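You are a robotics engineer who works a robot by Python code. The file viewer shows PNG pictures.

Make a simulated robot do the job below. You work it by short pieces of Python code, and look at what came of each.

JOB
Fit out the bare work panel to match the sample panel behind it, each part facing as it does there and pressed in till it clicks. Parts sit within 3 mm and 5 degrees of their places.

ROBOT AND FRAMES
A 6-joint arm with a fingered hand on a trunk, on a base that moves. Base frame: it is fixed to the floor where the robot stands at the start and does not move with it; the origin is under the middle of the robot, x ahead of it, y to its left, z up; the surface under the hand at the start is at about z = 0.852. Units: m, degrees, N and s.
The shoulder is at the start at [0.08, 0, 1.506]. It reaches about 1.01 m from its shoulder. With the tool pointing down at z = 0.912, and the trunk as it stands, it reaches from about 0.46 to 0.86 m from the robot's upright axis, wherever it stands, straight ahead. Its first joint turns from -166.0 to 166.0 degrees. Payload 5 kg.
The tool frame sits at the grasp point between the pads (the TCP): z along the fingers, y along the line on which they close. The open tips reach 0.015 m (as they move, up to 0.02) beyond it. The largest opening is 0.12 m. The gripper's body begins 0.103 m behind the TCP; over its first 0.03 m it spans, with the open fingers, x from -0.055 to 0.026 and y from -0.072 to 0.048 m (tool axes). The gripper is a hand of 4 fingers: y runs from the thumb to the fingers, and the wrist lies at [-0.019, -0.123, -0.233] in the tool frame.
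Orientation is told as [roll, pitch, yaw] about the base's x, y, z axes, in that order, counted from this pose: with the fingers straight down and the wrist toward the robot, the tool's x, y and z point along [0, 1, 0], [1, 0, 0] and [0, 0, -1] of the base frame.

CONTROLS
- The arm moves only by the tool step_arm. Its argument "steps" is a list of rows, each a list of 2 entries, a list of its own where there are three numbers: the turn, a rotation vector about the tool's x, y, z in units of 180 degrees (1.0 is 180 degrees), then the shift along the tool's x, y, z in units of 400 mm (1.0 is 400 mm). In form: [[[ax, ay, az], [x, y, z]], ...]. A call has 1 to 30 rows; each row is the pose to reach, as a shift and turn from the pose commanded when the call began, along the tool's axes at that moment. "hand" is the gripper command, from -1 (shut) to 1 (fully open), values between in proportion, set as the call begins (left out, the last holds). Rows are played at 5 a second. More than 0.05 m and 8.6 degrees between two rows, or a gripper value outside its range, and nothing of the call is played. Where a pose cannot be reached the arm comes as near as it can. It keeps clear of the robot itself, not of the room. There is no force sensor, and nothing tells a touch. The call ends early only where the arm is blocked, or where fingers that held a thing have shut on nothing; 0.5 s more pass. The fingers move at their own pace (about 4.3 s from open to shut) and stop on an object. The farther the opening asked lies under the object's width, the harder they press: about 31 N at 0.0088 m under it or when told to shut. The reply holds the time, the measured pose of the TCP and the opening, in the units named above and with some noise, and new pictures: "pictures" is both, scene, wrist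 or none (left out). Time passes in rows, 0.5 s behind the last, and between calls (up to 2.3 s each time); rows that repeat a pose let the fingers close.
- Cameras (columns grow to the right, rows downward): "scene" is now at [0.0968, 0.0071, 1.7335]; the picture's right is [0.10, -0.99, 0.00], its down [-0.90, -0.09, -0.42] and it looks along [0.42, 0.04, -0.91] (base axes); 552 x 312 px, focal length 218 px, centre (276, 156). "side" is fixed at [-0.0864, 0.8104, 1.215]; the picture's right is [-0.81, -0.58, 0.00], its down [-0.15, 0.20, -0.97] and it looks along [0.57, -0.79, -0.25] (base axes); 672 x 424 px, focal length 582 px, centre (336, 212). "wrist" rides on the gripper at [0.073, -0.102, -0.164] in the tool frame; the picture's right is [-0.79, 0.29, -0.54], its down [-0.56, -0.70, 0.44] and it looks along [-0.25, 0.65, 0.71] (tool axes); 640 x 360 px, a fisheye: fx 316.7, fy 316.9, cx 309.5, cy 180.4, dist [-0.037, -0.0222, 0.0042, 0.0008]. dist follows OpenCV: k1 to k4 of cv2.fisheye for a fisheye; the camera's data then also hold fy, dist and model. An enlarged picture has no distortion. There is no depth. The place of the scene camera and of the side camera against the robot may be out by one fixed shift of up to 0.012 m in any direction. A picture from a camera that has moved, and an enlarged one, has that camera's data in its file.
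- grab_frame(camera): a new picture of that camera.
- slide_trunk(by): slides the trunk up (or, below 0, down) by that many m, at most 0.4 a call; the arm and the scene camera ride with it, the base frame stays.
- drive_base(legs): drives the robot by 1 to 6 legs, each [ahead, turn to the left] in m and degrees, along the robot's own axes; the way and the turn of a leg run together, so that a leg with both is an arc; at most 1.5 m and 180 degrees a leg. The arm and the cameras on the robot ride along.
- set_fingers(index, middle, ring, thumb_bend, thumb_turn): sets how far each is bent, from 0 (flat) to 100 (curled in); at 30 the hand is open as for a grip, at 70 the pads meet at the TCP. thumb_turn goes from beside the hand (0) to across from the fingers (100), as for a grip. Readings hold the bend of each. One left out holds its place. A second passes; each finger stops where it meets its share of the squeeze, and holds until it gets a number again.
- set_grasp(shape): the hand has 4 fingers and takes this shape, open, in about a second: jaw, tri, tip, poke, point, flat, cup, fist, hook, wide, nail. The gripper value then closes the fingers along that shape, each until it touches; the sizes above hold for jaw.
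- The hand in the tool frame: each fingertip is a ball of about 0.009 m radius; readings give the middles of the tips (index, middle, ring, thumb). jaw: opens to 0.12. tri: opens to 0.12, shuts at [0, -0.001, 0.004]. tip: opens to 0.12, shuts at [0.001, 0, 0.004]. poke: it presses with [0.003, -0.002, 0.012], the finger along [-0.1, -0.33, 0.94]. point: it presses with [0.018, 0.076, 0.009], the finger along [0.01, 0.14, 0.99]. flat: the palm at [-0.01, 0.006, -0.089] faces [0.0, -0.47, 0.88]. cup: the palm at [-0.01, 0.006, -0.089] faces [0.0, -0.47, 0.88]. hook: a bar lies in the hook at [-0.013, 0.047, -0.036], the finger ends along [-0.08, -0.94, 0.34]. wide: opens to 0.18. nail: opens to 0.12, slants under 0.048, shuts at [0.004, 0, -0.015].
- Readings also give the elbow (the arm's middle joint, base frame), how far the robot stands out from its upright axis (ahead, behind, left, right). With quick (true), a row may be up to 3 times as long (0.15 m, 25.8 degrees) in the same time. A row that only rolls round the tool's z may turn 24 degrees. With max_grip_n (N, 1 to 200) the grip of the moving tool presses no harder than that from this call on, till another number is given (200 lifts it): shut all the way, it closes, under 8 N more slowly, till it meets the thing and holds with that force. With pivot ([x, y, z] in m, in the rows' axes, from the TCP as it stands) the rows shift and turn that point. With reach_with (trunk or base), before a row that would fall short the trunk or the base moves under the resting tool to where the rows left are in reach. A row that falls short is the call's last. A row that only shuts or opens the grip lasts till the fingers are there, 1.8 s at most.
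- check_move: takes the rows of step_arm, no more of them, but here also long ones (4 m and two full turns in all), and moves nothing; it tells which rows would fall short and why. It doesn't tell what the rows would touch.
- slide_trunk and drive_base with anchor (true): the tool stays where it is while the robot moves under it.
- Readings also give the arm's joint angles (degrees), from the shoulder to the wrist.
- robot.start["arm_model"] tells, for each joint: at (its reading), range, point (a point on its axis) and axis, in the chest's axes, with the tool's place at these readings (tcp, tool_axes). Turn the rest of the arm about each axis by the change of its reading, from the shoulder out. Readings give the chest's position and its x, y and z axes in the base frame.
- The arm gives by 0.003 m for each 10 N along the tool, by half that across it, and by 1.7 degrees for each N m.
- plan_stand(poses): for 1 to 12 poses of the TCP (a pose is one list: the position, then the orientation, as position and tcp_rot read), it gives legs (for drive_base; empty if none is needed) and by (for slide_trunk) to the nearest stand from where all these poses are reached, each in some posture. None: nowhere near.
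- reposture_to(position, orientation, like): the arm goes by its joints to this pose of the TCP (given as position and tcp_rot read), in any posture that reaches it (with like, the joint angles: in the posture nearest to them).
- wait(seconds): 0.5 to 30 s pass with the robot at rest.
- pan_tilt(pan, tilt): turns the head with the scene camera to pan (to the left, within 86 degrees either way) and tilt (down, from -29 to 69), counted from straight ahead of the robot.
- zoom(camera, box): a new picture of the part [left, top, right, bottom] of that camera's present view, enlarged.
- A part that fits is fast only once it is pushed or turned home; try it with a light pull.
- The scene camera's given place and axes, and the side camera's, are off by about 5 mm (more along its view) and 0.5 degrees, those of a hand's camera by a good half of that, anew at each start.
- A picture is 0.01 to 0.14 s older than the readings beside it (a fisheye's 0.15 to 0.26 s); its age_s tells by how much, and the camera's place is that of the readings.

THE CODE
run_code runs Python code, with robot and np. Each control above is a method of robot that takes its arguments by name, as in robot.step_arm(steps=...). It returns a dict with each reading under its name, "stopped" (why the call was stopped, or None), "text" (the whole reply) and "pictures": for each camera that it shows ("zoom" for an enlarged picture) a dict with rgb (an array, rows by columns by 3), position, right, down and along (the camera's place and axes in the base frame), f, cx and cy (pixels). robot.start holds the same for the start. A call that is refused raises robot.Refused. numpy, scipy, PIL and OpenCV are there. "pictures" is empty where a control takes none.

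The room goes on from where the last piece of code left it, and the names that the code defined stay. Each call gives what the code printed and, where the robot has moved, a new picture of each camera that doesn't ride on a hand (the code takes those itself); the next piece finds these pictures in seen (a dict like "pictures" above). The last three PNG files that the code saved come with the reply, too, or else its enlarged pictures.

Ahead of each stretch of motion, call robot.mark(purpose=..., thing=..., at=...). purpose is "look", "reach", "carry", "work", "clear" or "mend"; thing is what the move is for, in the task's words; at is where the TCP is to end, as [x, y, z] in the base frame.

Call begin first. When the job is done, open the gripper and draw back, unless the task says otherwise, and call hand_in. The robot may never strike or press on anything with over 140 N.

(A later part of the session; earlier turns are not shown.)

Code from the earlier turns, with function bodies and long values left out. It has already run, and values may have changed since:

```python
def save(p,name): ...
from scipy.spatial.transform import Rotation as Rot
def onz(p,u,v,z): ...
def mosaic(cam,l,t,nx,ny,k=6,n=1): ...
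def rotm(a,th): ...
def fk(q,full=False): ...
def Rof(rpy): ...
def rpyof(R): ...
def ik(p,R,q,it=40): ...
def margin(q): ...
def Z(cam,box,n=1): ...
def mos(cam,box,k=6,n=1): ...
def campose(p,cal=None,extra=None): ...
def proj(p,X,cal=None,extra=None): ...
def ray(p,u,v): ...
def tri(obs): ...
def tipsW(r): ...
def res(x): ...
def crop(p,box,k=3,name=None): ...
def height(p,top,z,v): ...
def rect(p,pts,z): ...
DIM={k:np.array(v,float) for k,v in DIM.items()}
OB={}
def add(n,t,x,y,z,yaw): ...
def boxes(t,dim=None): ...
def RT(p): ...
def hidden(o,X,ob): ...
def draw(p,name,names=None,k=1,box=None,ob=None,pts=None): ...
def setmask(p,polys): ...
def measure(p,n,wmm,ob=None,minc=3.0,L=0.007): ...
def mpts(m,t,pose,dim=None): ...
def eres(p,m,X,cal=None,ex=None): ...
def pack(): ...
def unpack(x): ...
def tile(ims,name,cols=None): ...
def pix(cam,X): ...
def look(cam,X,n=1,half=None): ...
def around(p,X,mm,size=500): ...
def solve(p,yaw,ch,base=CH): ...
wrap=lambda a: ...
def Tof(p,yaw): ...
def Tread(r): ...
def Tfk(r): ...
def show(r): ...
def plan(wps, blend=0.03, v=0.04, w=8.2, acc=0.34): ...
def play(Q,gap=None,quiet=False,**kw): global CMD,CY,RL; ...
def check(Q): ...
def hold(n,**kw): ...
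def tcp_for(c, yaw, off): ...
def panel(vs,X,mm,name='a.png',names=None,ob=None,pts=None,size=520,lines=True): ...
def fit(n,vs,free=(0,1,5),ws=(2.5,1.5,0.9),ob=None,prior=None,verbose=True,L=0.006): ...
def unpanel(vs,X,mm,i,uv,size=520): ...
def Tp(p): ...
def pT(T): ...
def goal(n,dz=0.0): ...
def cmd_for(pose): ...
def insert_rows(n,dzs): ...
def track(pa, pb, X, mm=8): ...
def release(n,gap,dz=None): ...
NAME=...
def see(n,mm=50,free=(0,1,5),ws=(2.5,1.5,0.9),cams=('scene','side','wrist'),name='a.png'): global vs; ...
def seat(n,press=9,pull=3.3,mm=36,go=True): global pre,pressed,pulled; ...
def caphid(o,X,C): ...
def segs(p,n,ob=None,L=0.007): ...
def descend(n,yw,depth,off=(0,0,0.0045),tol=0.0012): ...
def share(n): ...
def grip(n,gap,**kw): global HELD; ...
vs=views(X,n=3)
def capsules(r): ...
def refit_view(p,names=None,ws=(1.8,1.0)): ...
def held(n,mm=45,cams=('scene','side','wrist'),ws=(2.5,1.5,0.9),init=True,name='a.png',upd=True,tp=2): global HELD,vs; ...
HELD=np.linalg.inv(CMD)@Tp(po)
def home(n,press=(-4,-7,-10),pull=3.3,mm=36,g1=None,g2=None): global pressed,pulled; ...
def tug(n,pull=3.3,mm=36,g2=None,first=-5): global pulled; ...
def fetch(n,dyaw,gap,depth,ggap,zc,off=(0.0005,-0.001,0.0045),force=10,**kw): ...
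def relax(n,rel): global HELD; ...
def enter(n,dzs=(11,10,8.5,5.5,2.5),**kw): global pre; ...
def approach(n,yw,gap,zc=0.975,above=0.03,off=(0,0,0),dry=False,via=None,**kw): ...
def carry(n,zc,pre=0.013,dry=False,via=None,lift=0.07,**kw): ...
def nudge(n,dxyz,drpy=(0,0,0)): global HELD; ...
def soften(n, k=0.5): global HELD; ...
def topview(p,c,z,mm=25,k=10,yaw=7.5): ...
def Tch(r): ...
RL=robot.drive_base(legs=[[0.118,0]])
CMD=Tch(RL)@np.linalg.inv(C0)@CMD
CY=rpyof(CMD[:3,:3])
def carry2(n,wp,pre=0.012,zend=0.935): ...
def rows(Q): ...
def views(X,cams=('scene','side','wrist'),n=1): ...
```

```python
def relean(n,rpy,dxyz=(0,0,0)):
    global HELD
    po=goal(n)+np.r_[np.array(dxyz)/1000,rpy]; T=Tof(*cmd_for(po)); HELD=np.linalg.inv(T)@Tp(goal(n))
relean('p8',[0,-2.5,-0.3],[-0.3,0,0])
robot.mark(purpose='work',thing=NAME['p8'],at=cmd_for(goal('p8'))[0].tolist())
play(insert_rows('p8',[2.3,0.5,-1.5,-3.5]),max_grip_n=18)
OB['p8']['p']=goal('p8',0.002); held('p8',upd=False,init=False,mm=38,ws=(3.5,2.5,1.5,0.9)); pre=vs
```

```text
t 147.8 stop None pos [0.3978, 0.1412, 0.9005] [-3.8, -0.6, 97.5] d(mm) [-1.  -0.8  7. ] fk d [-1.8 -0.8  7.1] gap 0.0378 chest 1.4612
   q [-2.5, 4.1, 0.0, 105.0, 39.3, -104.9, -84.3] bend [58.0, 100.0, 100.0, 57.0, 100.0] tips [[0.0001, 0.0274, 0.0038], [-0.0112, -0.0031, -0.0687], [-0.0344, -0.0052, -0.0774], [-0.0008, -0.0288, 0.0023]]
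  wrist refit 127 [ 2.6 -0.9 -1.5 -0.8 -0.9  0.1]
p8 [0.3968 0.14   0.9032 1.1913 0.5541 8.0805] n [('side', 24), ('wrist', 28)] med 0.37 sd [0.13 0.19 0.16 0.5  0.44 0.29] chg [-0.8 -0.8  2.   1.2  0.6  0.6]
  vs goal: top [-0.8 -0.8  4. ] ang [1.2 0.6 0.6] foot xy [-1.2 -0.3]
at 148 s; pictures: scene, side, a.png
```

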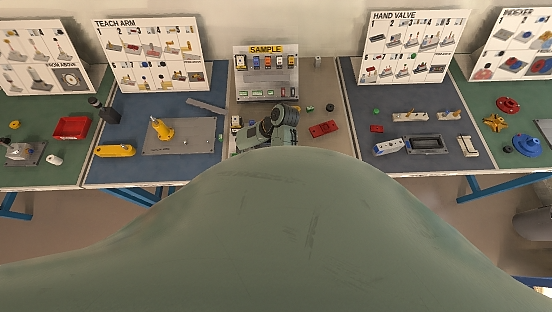

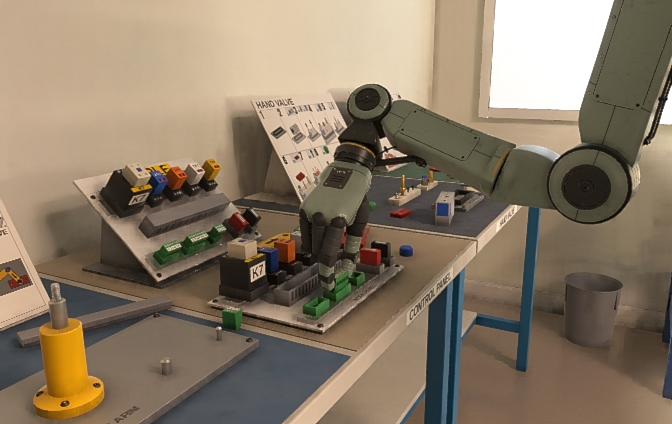

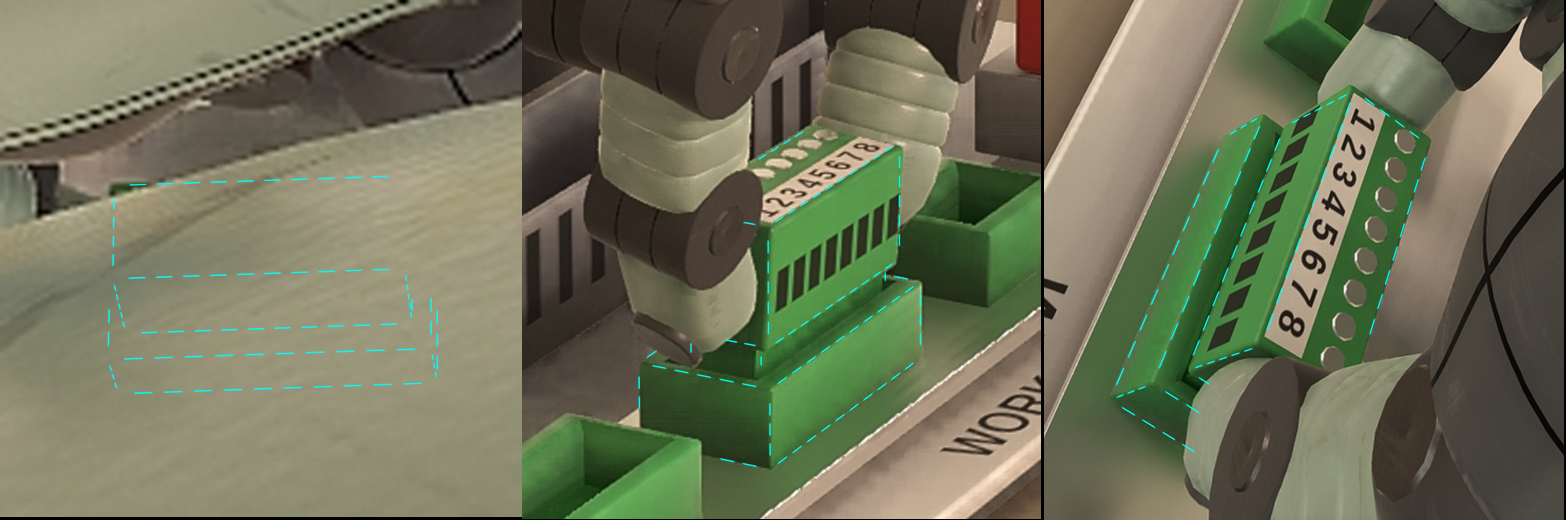

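```python
nudge('p8',[0.5,0.4,0])
home('p8',press=(-5.5,-8,-10.5,-12.5),pull=2.3,g1=25,g2=10,mm=32)
```

```text
t 148.8 stop None pos [0.3986, 0.1416, 0.8963] [-4.1, -0.5, 97.4] d(mm) [-0.7 -0.8 11.8] fk d [-0.4 -1.4 10.5] gap 0.0378 chest 1.4608
   q [-2.6, 4.1, 0.0, 104.1, 39.0, -104.1, -84.9] bend [58.0, 100.0, 100.0, 57.0, 100.0] tips [[0.0009, 0.0267, 0.0043], [-0.0112, -0.0031, -0.0687], [-0.0342, -0.0043, -0.0786], [0.0002, -0.0286, 0.0023]]
  wrist refit 122 [ 1.1  0.4 -0.2 -0.3 -0.8 -0.1]
p8 [ 0.3981  0.1409  0.8992 -0.3982  3.8661  8.2528] n [('side', 24), ('wrist', 25)] med 0.4 sd [0.14 0.21 0.18 0.52 0.46 0.32] chg [ 0.5  0.1  0.  -0.4  3.9  0.8]
  vs goal: top [0.5 0.1 0. ] ang [-0.4  3.9  0.8] foot xy [-1.2 -0.3]
NOT HOME
at 149 s; pictures: scene, side, a.png
```

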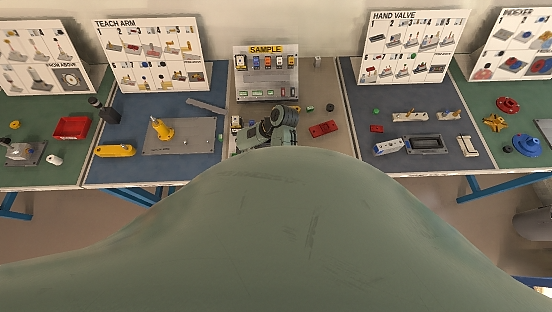

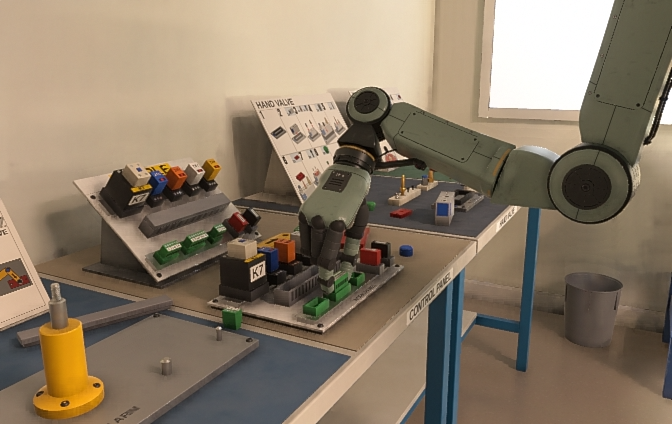

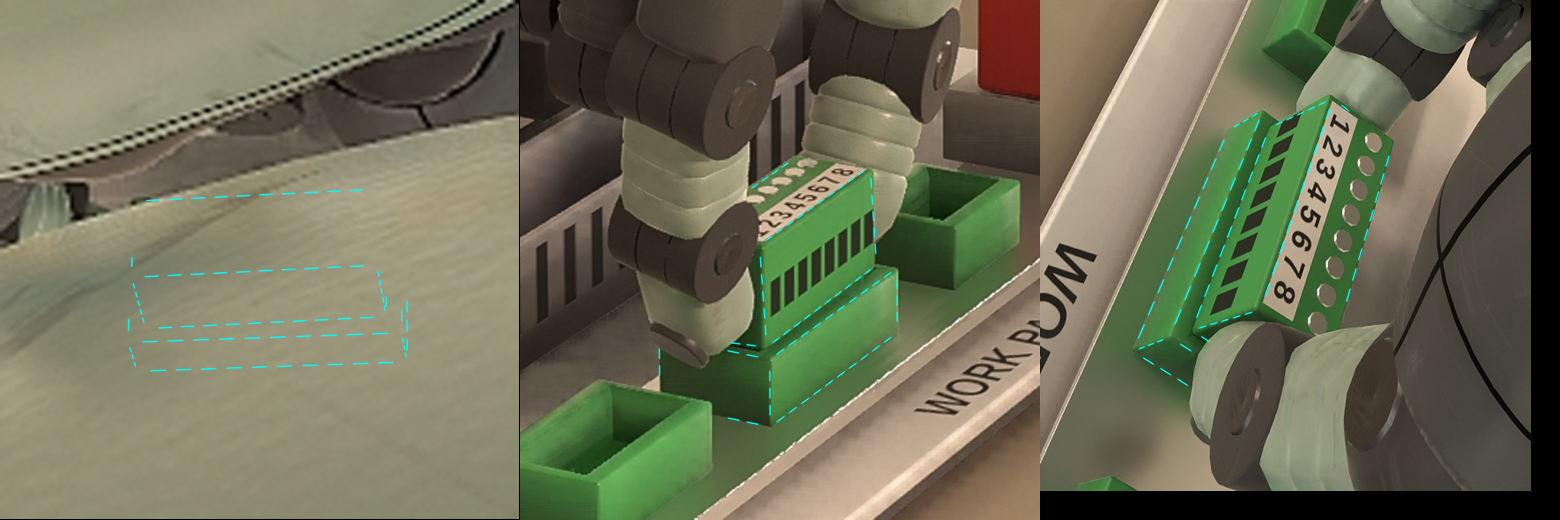

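```python
pre=vs
nudge('p8',[-1.2,0,0])
play(insert_rows('p8',[-12.5])); held('p8',upd=False,init=False,mm=32); pressed=vs
tile(panel([pre[1],vs[1]],goal('p8')[:3]-[0,0,0.012],26,name=None,lines=False,size=700),'b.png')
```

```text
t 149.2 stop None pos [0.3981, 0.1414, 0.8962] [-4.2, -0.5, 97.4] d(mm) [-0.  -1.  11.7] fk d [ 0.9 -1.5 10.9] gap 0.0378 chest 1.4607
   q [-2.5, 4.0, 0.0, 104.3, 39.1, -104.1, -85.0] bend [58.0, 100.0, 100.0, 57.0, 100.0] tips [[0.0009, 0.0267, 0.0043], [-0.0112, -0.0031, -0.0687], [-0.0342, -0.0043, -0.0786], [0.0002, -0.0286, 0.0023]]
  wrist refit 95 [ 5.7 -1.3  4.1  0.3 -0.5 -2.1]
p8 [ 0.3981  0.1413  0.899  -1.1835  4.2684  7.155 ] n [('side', 19), ('wrist', 21)] med 0.35 sd [0.17 0.26 0.2  0.63 0.48 0.49] chg [ 0.   0.5 -0.2 -0.8  0.4 -1.1]
  vs goal: top [ 0.5  0.6 -0.2] ang [-1.2  4.3 -0.3] foot xy [-1.3 -0.2]
at 149 s; pictures: scene, side, a.png, b.png
```

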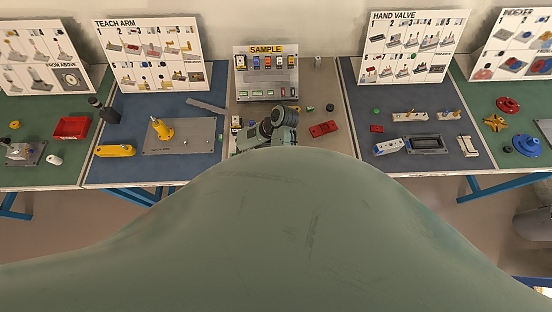

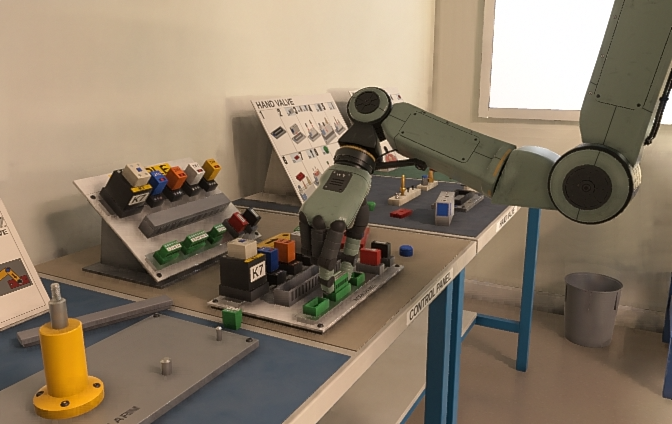

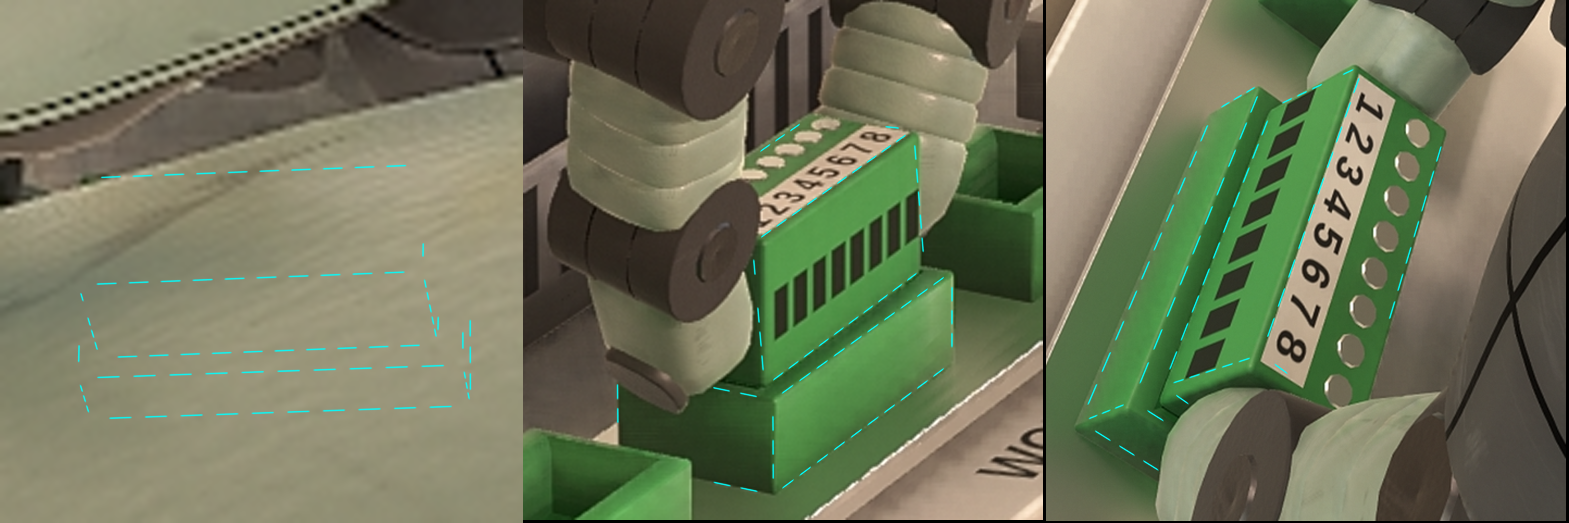

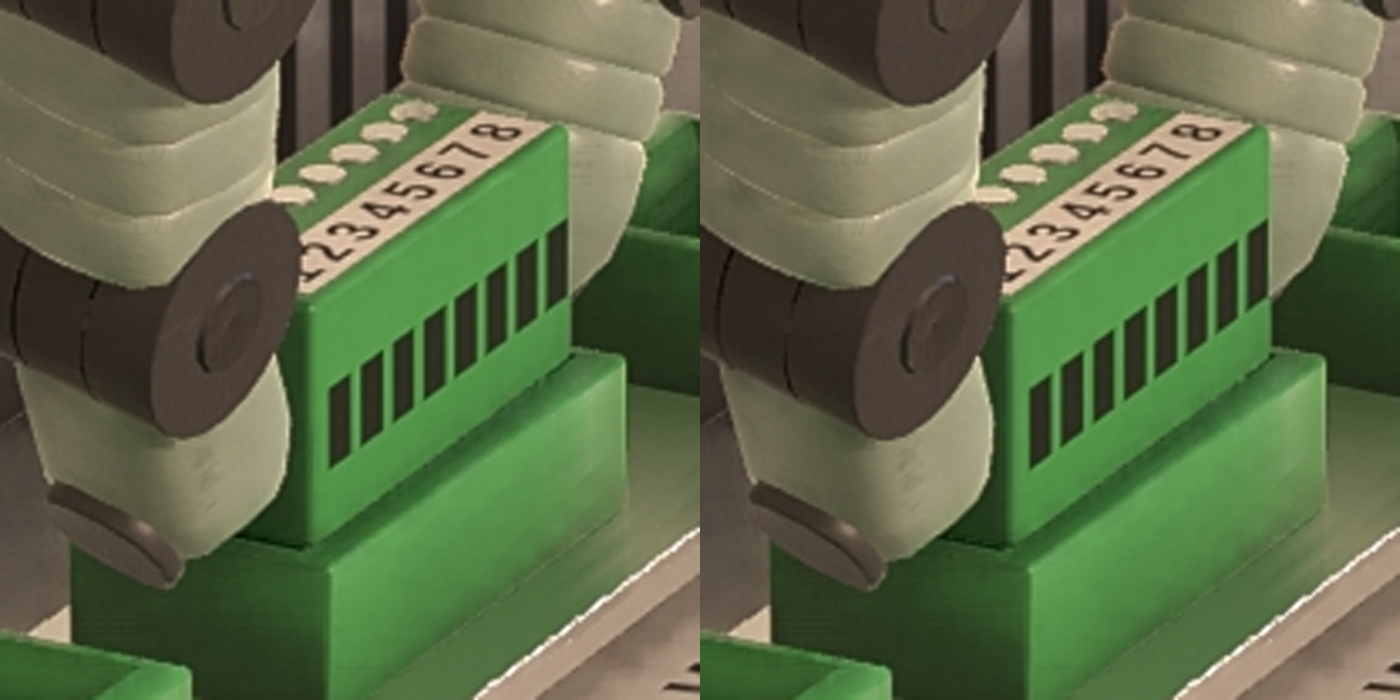

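```python
nudge('p8',[0.7,0,0]); OB['p8']['p']=goal('p8')
tug('p8',pull=2.5,mm=28,g2=10,first=-6)
```

```text
t 150.3 stop None pos [0.3971, 0.1416, 0.8996] [-3.7, -0.7, 97.2] d(mm) [-1.7 -0.8  0.1] fk d [-1.4 -1.  -1.7] gap 0.0366 chest 1.4607
   q [-2.4, 4.0, 0.0, 104.8, 39.4, -104.8, -84.3] bend [57.0, 100.0, 100.0, 57.0, 100.0] tips [[-0.0002, 0.0276, 0.0047], [-0.0105, -0.0027, -0.0701], [-0.0342, -0.0043, -0.0786], [-0.0001, -0.0296, 0.0029]]
  wrist refit 116 [ 0.6 -0.2 -0.2 -0.8 -1.4  0.2]
p8 [ 0.3978  0.1417  0.8994 -1.3071  3.5631  7.4466] n [('side', 24), ('wrist', 24)] med 0.53 sd [0.17 0.32 0.21 0.72 0.52 0.41] chg [ 0.2  0.9  0.2 -1.3  3.6 -0.1]
  vs goal: top [0.2 0.9 0.2] ang [-1.3  3.6 -0.1] foot xy [-1.4  0.1]
   top back press [0.3  0.1  0.99] pull [-0.3  -2.9   0.99]
   top left press [0.2  0.1  0.97] pull [-0.4  -1.8   0.66]
   low left press [0.2  0.1  0.97] pull [-0.3  -2.3   0.77]
   top mid press [0.1  0.   0.98] pull [ 0.1  -0.1   0.98]
at 150 s; pictures: scene, side, a.png, b.png
```

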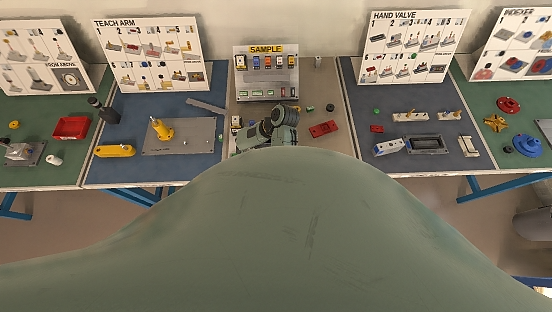

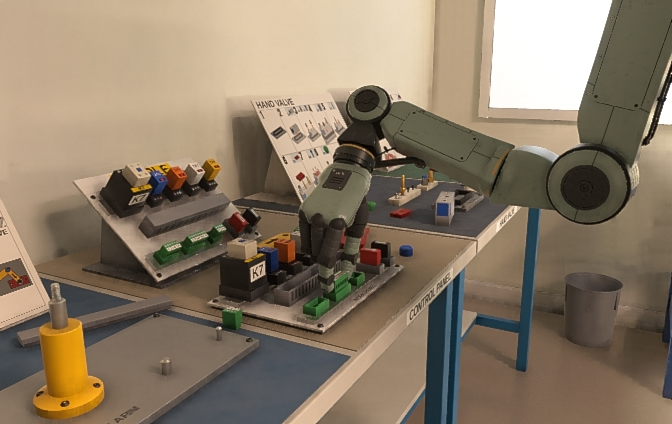

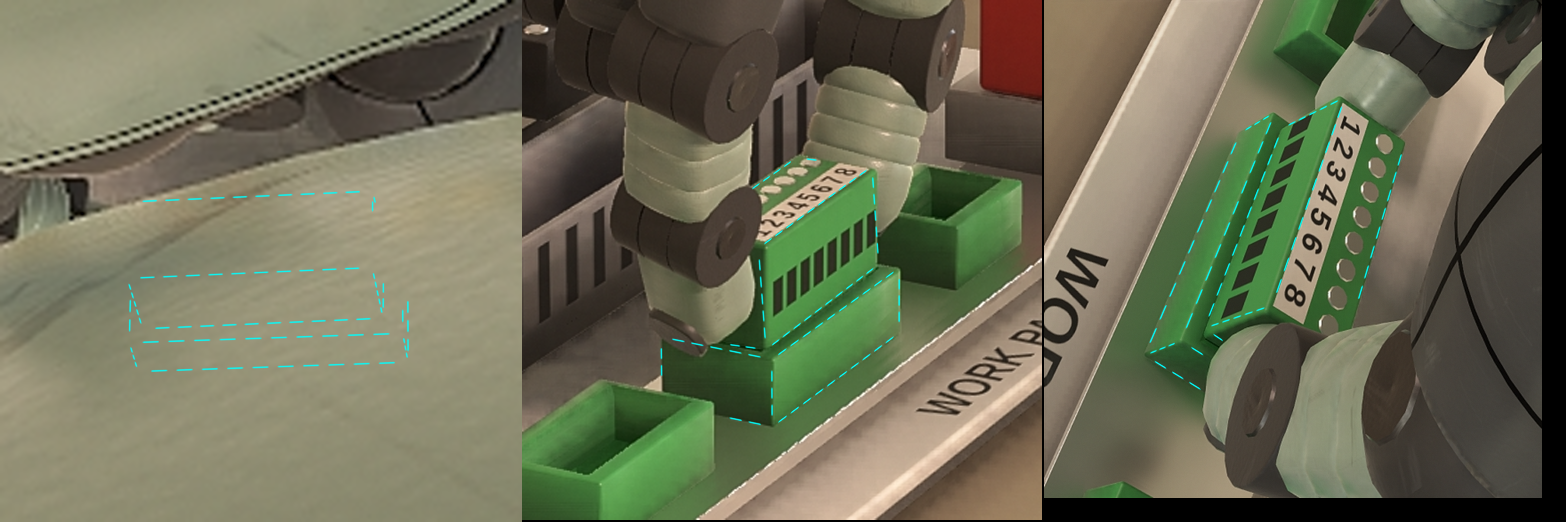

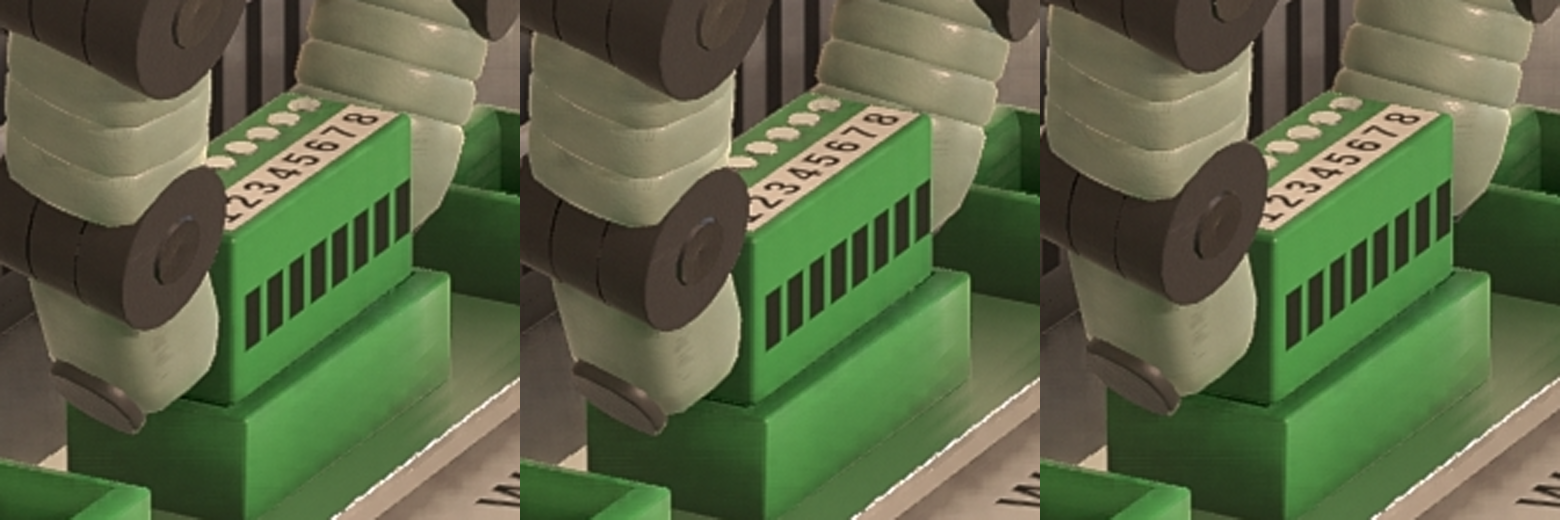

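```python
play(insert_rows('p8',[3.2,4.0]),max_grip_n=14)
X=goal('p8')[:3]-[0,0,0.01]; v2=views(X)
XL=(Tp(goal('p8'))@[-0.0075,-0.012,-0.004,1])[:3]; print(track(pressed[1],v2[1],XL,6))
tile(panel([pulled[1],v2[1]],X,28,name=None,lines=False),'b.png')
```

```text
t 150.9 stop None pos [0.397, 0.1415, 0.9001] [-3.7, -0.8, 97.4] d(mm) [-1.8 -0.9 -0.9] fk d [-1.6 -0.5 -2.5] gap 0.0361 chest 1.4608
   q [-2.4, 4.0, 0.0, 104.9, 39.5, -104.9, -84.3] bend [57.0, 100.0, 100.0, 57.0, 100.0] tips [[-0.0002, 0.0276, 0.0047], [-0.0105, -0.0027, -0.0701], [-0.0342, -0.0043, -0.0786], [-0.0001, -0.0296, 0.0029]]
(np.float64(0.3), np.float64(-0.1), 0.92)
at 151 s; pictures: scene, side, b.png
```

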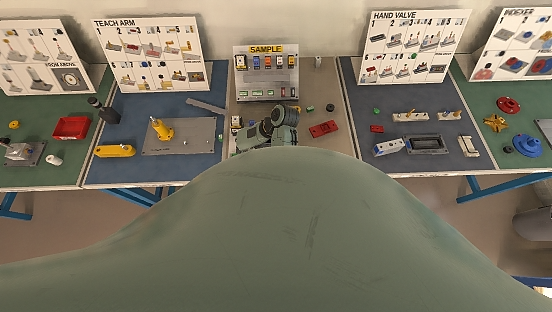

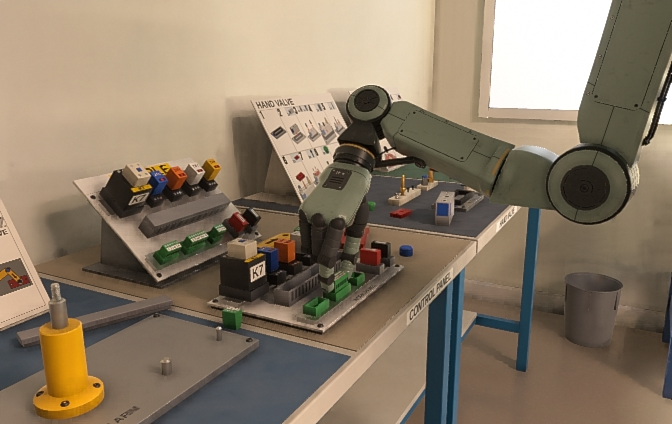

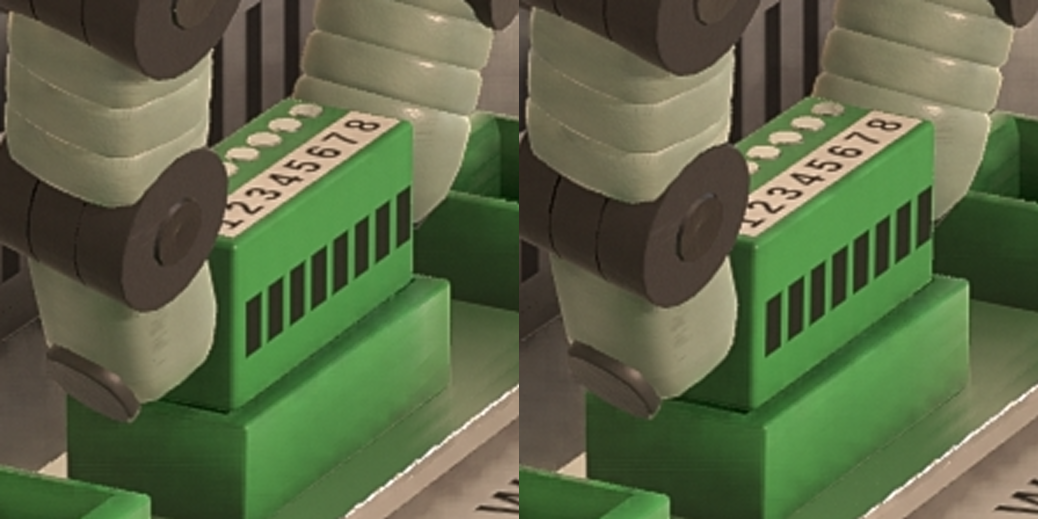

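```python
OB['p8']['p']=goal('p8')
def lean(yaw,th): return rpyof(Rof([0,0,yaw])@Rot.from_euler('y',-th,degrees=True).as_matrix())
B=np.array([-0.0625,0.0006,0])
for ch in (1.50,1.52,1.54,1.555):
    for th in (0,5):
        out=[]
        for z in (0.885,0.91,0.935):
            p=np.array([0.4054,0.0812,z]); q,_=solve(p,-82.5,ch,B); q,ok=ik(p-B-[0,0,ch],Rof(lean(-82.5,th)),q); out.append((ok,q.round(0)[[1,3,5]].tolist()))
        print(ch,th,out,'p6',solve([0.6586,-0.0898,0.874],23.3,ch,B)[0].round(0)[[1,3,5]])
# width of the curled ring finger from the side picture now (tool -x points to the back)
v3=views(CMD[:3,3]+[0.02,0,0.05],('scene','side'))
T=Tread(RL)
pts=[((T@[x,y,z,1])[:3],0.001) for x in (-0.034,-0.044,-0.054) for y,z in ((0.027,-0.046),(0.028,-0.088),(-0.003,-0.055))]
panel(v3,CMD[:3,3]+[0.02,0,0.055],55,names=['p8'],pts=pts,size=700);
```

```text
1.5 0 [(True, [4.0, 97.0, -111.0]), (True, [4.0, 100.0, -115.0]), (True, [5.0, 104.0, -118.0])] p6 [ 27.  61. -61.]
1.5 5 [(True, [6.0, 93.0, -114.0]), (True, [7.0, 97.0, -118.0]), (True, [7.0, 101.0, -121.0])] p6 [ 27.  61. -61.]
1.52 0 [(True, [3.0, 93.0, -109.0]), (True, [4.0, 97.0, -112.0]), (True, [4.0, 101.0, -115.0])] p6 [ 28.  57. -58.]
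1.52 5 [(True, [6.0, 90.0, -112.0]), (True, [6.0, 94.0, -115.0]), (True, [7.0, 98.0, -118.0])] p6 [ 28.  57. -58.]
1.54 0 [(True, [4.0, 90.0, -106.0]), (True, [3.0, 94.0, -109.0]), (True, [4.0, 98.0, -113.0])] p6 [ 29.  52. -54.]
1.54 5 [(True, [6.0, 87.0, -109.0]), (True, [6.0, 91.0, -112.0]), (True, [6.0, 95.0, -116.0])] p6 [ 29.  52. -54.]
1.555 0 [(True, [4.0, 87.0, -104.0]), (True, [3.0, 92.0, -107.0]), (True, [4.0, 96.0, -111.0])] p6 [ 30.  47. -51.]
1.555 5 [(True, [6.0, 84.0, -107.0]), (True, [6.0, 88.0, -110.0]), (True, [6.0, 93.0, -114.0])] p6 [ 30.  47. -51.]
at 151 s; pictures: a.png
```

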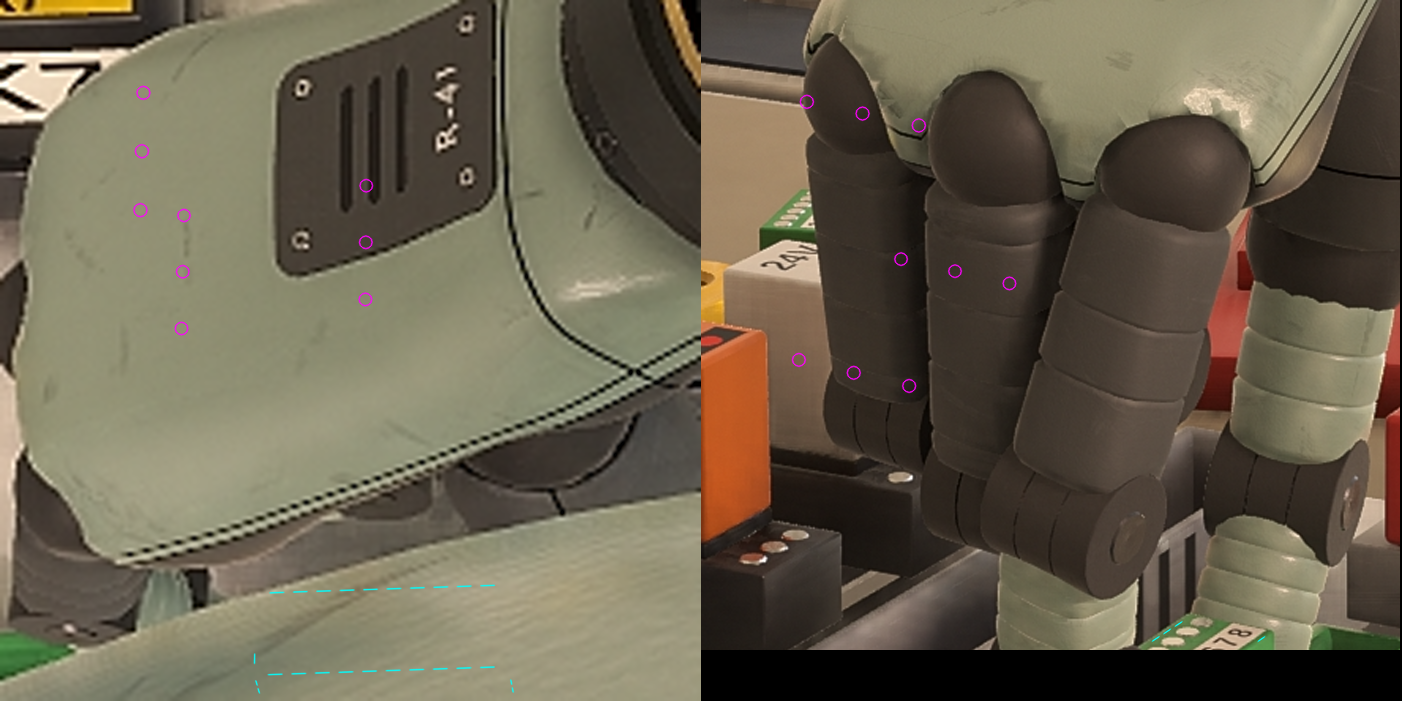

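```python
CMD[:3,3]+=[-0.0011,-0.0005,0.0003]
release('p8',0.052)
def tcp_for(c,yaw,off): return np.array(c)-Tof([0,0,0],yaw)[:3,:3]@np.array(off)
L4=lean(11.5,5); print(L4)
O=OB['p4']['p']; g=tcp_for([O[0],O[1],O[2]+0.028],L4,[-0.0005,-0.0008,0.0045]); p=CMD[:3,3].copy()
Q=plan([([p[0],p[1],0.935],CY),([0.425,0.275,0.95],lean(25,4)),([g[0],g[1]+0.004,0.945],L4),(g,L4)],blend=0.025)
if 'every row' in check(Q)['text']:
    robot.mark(purpose='reach',thing=NAME['p4'],at=(g-[0,0,0.035]).tolist()); play(Q[:5],quiet=True) if False else None
    play(Q,gap=0.048); see('p4',mm=75)
```

```text
[-5.   0.  11.5]
check: 14 rows; every row is in reach
fingertips at the last pose, as now bent (base frame): [[0.506, 0.294, 0.906], [0.468, 0.28, 0.968], [0.47, 0.258, 0.98], [0.436, 0.278, 0.907]]
t 155.8 stop None pos [0.4715, 0.2872, 0.9125] [-4.6, -0.1, 11.7] d(mm) [-1.2 -0.1  2.7] fk d [-0.3 -1.   3.8] gap 0.0469 chest 1.4618
   q [-38.0, 7.7, 0.0, 102.9, -19.5, -78.5, 23.3] bend [53.0, 93.0, 95.0, 53.0, 100.0] tips [[-0.0002, 0.0331, 0.0054], [-0.0115, -0.0045, -0.0562], [-0.033, -0.0084, -0.0651], [0.0002, -0.033, 0.0029]]
p4 [ 0.4722  0.286   0.8774  0.      0.     99.8667] n [('scene', 5), ('side', 35), ('wrist', 21)] med 0.57 sd [0.14 0.12 0.67] chg [ 0.1 -0.2  0.   0.   0.  -1.6]
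  tips in part frame (mm) [[1.7, -32.6, 29.8], [-5.8, 4.9, 92.1], [0.2, 33.5, 32.2]]
at 156 s; pictures: scene, side, a.png
```

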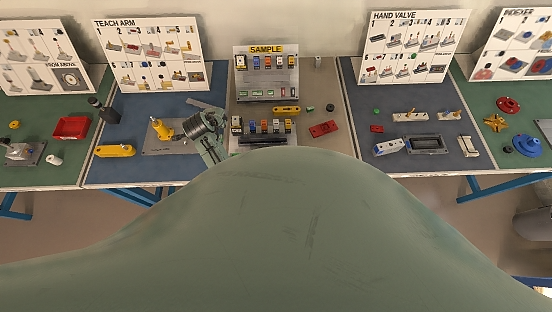

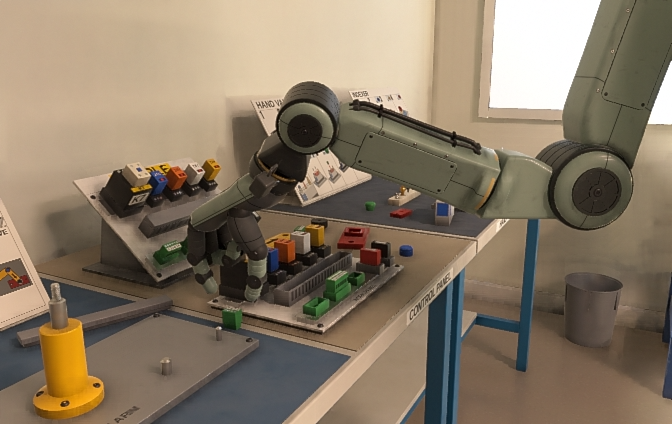

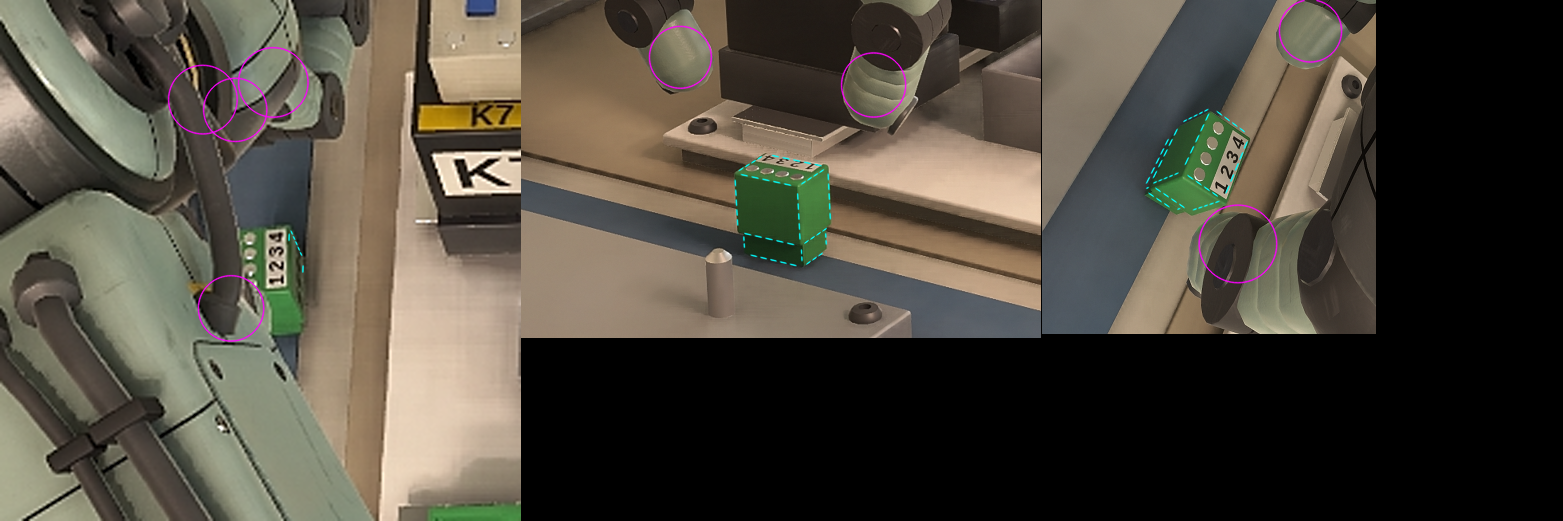

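```python
def descend(n,yw,depth,off=(0,0,0.0045),tol=0.0012,gap=None):
    O=OB[n]['p'].copy(); g=tcp_for([O[0],O[1],O[2]-depth],yw,off); p=CMD[:3,3]
    robot.mark(purpose='reach',thing=NAME[n],at=g.tolist())
    play(plan([([g[0],g[1],max(p[2]-0.008,O[2]+0.021)],yw),(g,yw)],blend=0.008,v=0.022),gap=gap)
    see(n,ws=(1.5,0.9),mm=42)
    return np.linalg.norm(OB[n]['p'][:2]-O[:2])<tol and share(n)>0.5
if descend('p4',lean(10.8,5),0.008,off=(0.0,-0.0006,0.0045),gap=0.036): grip('p4',0.009,max_grip_n=9)
```

```text
t 157.1 stop None pos [0.4735, 0.2867, 0.8745] [-4.7, 0.0, 11.0] d(mm) [0.8 0.2 0.7] fk d [ 0.1 -0.9  2.3] gap 0.0342 chest 1.4618
   q [-38.0, 6.8, 0.0, 97.7, -20.2, -73.0, 25.8] bend [57.0, 93.0, 95.0, 59.0, 100.0] tips [[0.0014, 0.0272, 0.0046], [-0.0115, -0.0045, -0.0562], [-0.033, -0.0084, -0.0651], [0.0009, -0.0279, 0.0041]]
p4 [  0.4723   0.286    0.8774   0.       0.     102.0836] n [('scene', 1), ('side', 33), ('wrist', 26)] med 0.47 sd [0.17 0.13 0.75] chg [0.1 0.  0.  0.  0.  2.2]
  tips in part frame (mm) [[0.9, -28.6, -7.6], [-6.4, 3.3, 54.1], [1.5, 26.5, -7.0]]
  inlier share 0.9 31
t 158.4 stop None pos [0.4734, 0.2867, 0.874] [-4.7, -0.1, 11.0] d(mm) [0.7 0.2 0.2] fk d [-0.4 -0.6  1.6] gap 0.0153 chest 1.4618
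   q [-38.1, 6.8, 0.0, 97.6, -20.3, -73.0, 25.9] bend [63.0, 96.0, 98.0, 65.0, 100.0] tips [[0.002, 0.018, 0.0047], [-0.0115, -0.0051, -0.0627], [-0.0327, -0.0077, -0.0716], [-0.0005, -0.0189, 0.0038]]
p4 [  0.4728   0.2858   0.8774   0.       0.     105.3555] n [('scene', 2), ('side', 25), ('wrist', 18)] med 0.44 sd [0.16 0.12 1.04] chg [ 0.6 -0.3  0.   0.   0.   3.3]
  tips in part frame (mm) [[1.0, -18.9, -8.2], [-5.2, 4.9, 60.1], [1.4, 18.1, -7.1]]
at 158 s; pictures: scene, side, a.png
```

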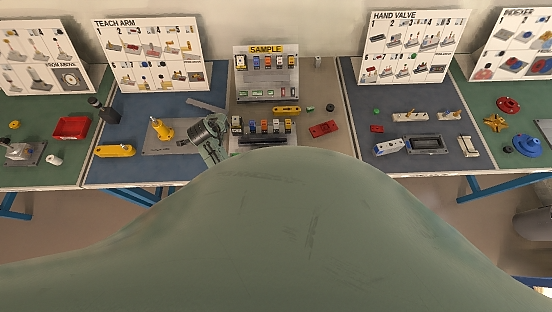

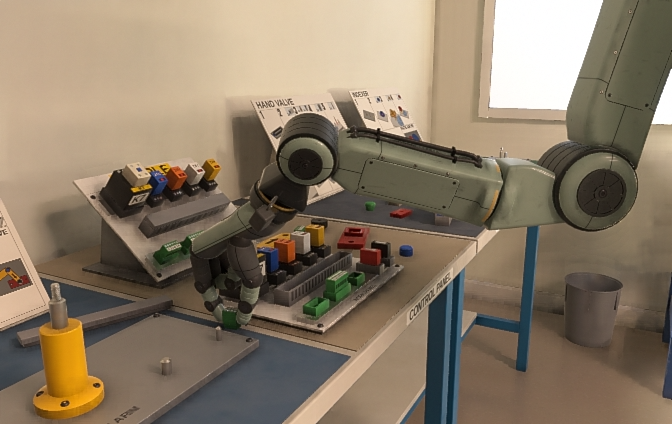

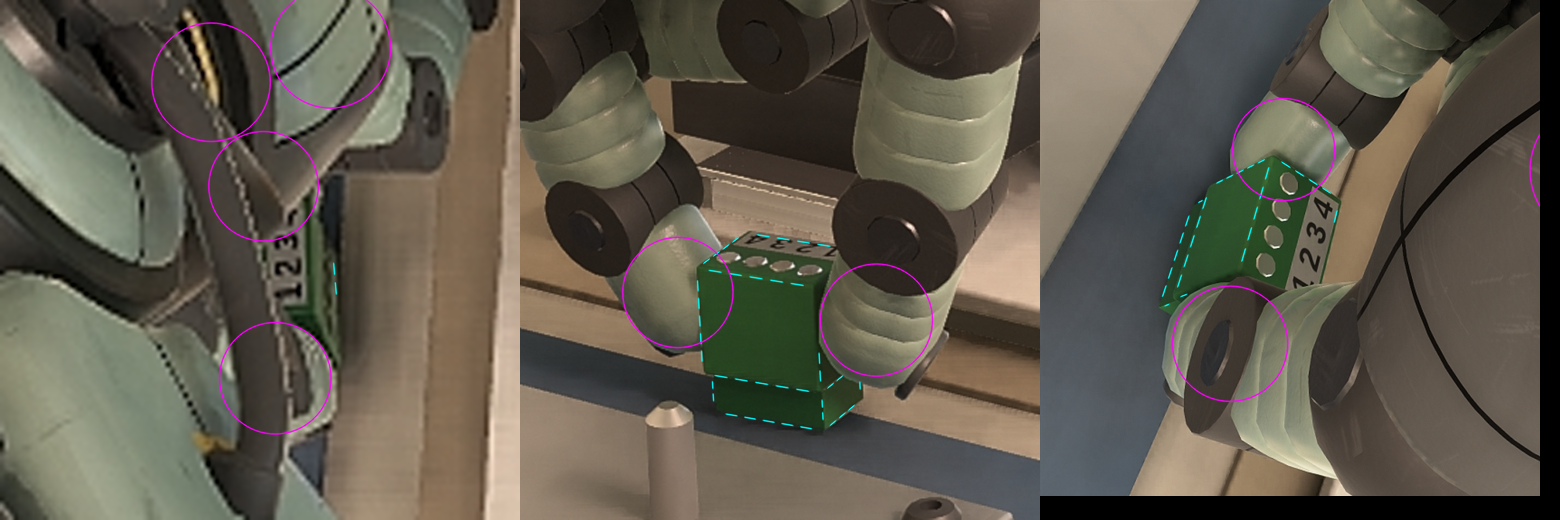

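```python
relax('p4',91.5)
robot.mark(purpose='carry',thing=NAME['p4'],at=cmd_for(goal('p4'))[0].tolist())
print(RL['trunk travel left (down, up)'])
RL=robot.slide_trunk(by=0.093); CMD[2,3]+=0.093; show(RL)
if carry2('p4',[CMD[2,3]+0.0005,(0.415,0.225,0.96,0.35)],zend=0.934): held('p4',tp=3,mm=38,ws=(3.5,2.5,1.5,0.9))
```

```text
[-0.74, 0.1]
t 160.0 stop None pos [0.4734, 0.2864, 0.9688] [-4.7, 0.0, 11.0] d(mm) [ 0.7 -0.1  2. ] fk d [1.8 0.1 1.7] gap 0.0145 chest 1.5548
   q [-38.0, 6.8, 0.0, 97.6, -20.3, -72.9, 25.9] bend [63.0, 100.0, 100.0, 65.0, 100.0] tips [[0.0003, 0.0169, 0.0046], [-0.0102, -0.0029, -0.0684], [-0.0331, -0.0051, -0.0778], [-0.0005, -0.0189, 0.0038]]
[0.4062 0.0812 0.9077] [ -5.   0. -84.]
check: 15 rows; every row is in reach
fingertips at the last pose, as now bent (base frame): [[0.409, 0.064, 0.903], [0.402, 0.083, 0.978], [0.38, 0.083, 0.989], [0.404, 0.1, 0.904]]
t 163.5 stop None pos [0.4066, 0.081, 0.9084] [-4.9, 0.3, -83.6] d(mm) [ 0.4 -0.2  0.7] fk d [2.7 0.1 1.6] gap 0.0172 chest 1.5548
   q [-28.1, 6.7, 0.0, 87.9, -34.4, -110.3, 102.4] bend [64.0, 100.0, 100.0, 64.0, 100.0] tips [[0.0021, 0.0168, 0.0054], [-0.0102, -0.0029, -0.0684], [-0.0331, -0.0051, -0.0778], [-0.0002, -0.0184, 0.0035]]
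  wrist refit 110 [ 0.7  1.   0.6 -0.4 -0.1 -1. ]
p4 [0.4065 0.0811 0.9111 1.5634 0.6332 6.6416] n [('side', 24), ('wrist', 13)] med 0.43 sd [0.25 0.43 0.15 0.94 0.6  0.84] chg [ 1.1 -0.  -0.1  1.6  0.6 -0.9]
  vs goal: top [ 1.1 -0.  11.9] ang [ 1.6  0.6 -0.9] foot xy [0.7 0.6]
at 163 s; pictures: scene, side, a.png
```

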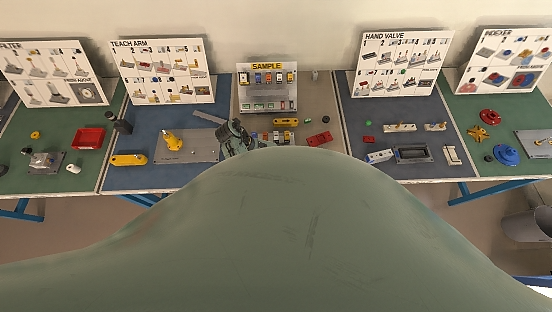

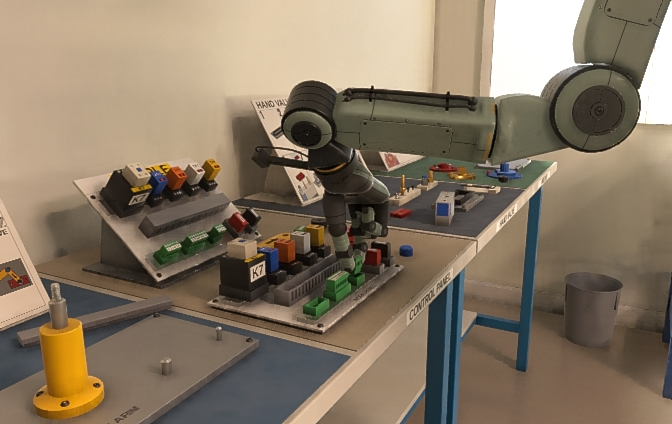

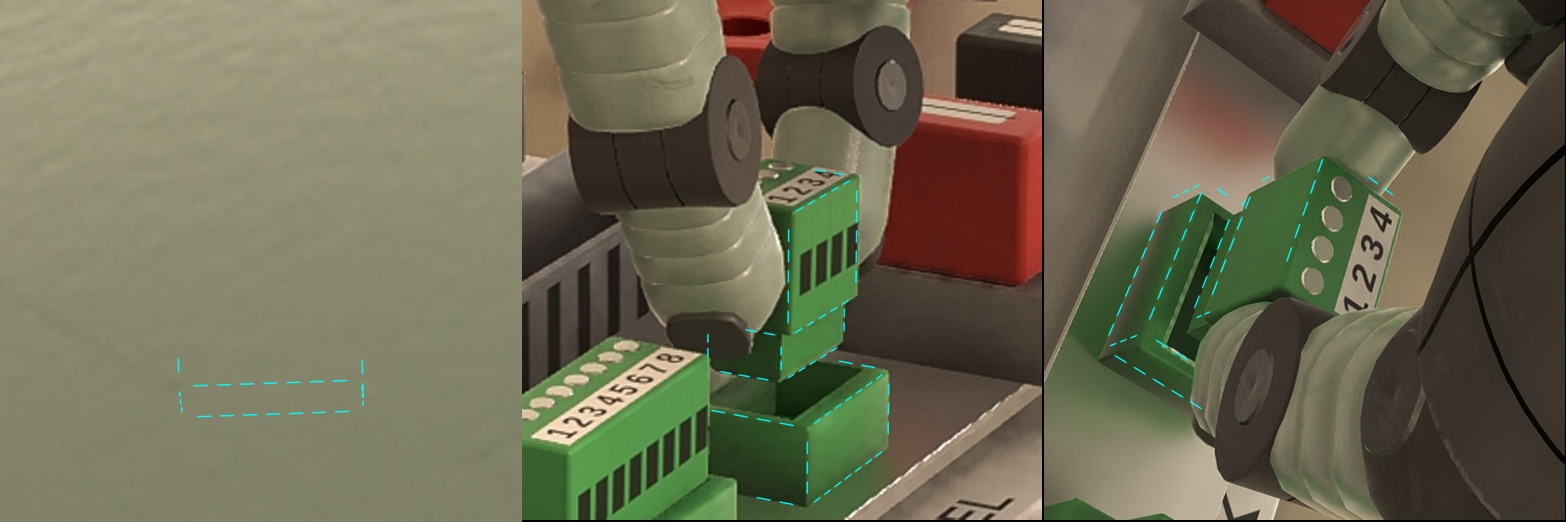

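```python
soften('p4',0.4)
d=enter('p4',dzs=(10,8,5.5,3))
tile(panel([vs[1],vs[2]],goal('p4')[:3]-[0,0,0.012],26,name=None,lines=False,size=700),'b.png')
```

```text
t 164.5 stop None pos [0.4065, 0.0809, 0.9022] [-4.9, -0.1, -83.3] d(mm) [ 1.2 -0.   3.5] fk d [ 0.2 -0.3  2.8] gap 0.0178 chest 1.5547
   q [-28.4, 6.6, 0.0, 86.5, -34.7, -109.1, 103.0] bend [64.0, 100.0, 100.0, 64.0, 100.0] tips [[0.0021, 0.0168, 0.0054], [-0.0102, -0.0029, -0.0684], [-0.0331, -0.0051, -0.0778], [-0.0002, -0.0184, 0.0035]]
  wrist refit 105 [ 1.7  1.4 -1.7  0.1 -0.2 -1.1]
p4 [0.4064 0.0823 0.9051 0.2597 4.642  6.5811] n [('side', 17), ('wrist', 11)] med 0.58 sd [0.24 0.32 0.22 1.07 0.97 0.97] chg [ 1.   1.1 -0.2  0.3  4.6 -0.9]
  vs goal: top [1.  1.1 5.9] ang [ 0.3  4.6 -0.9] foot xy [-1.1  1. ]
at 164 s; pictures: scene, side, a.png, b.png
```

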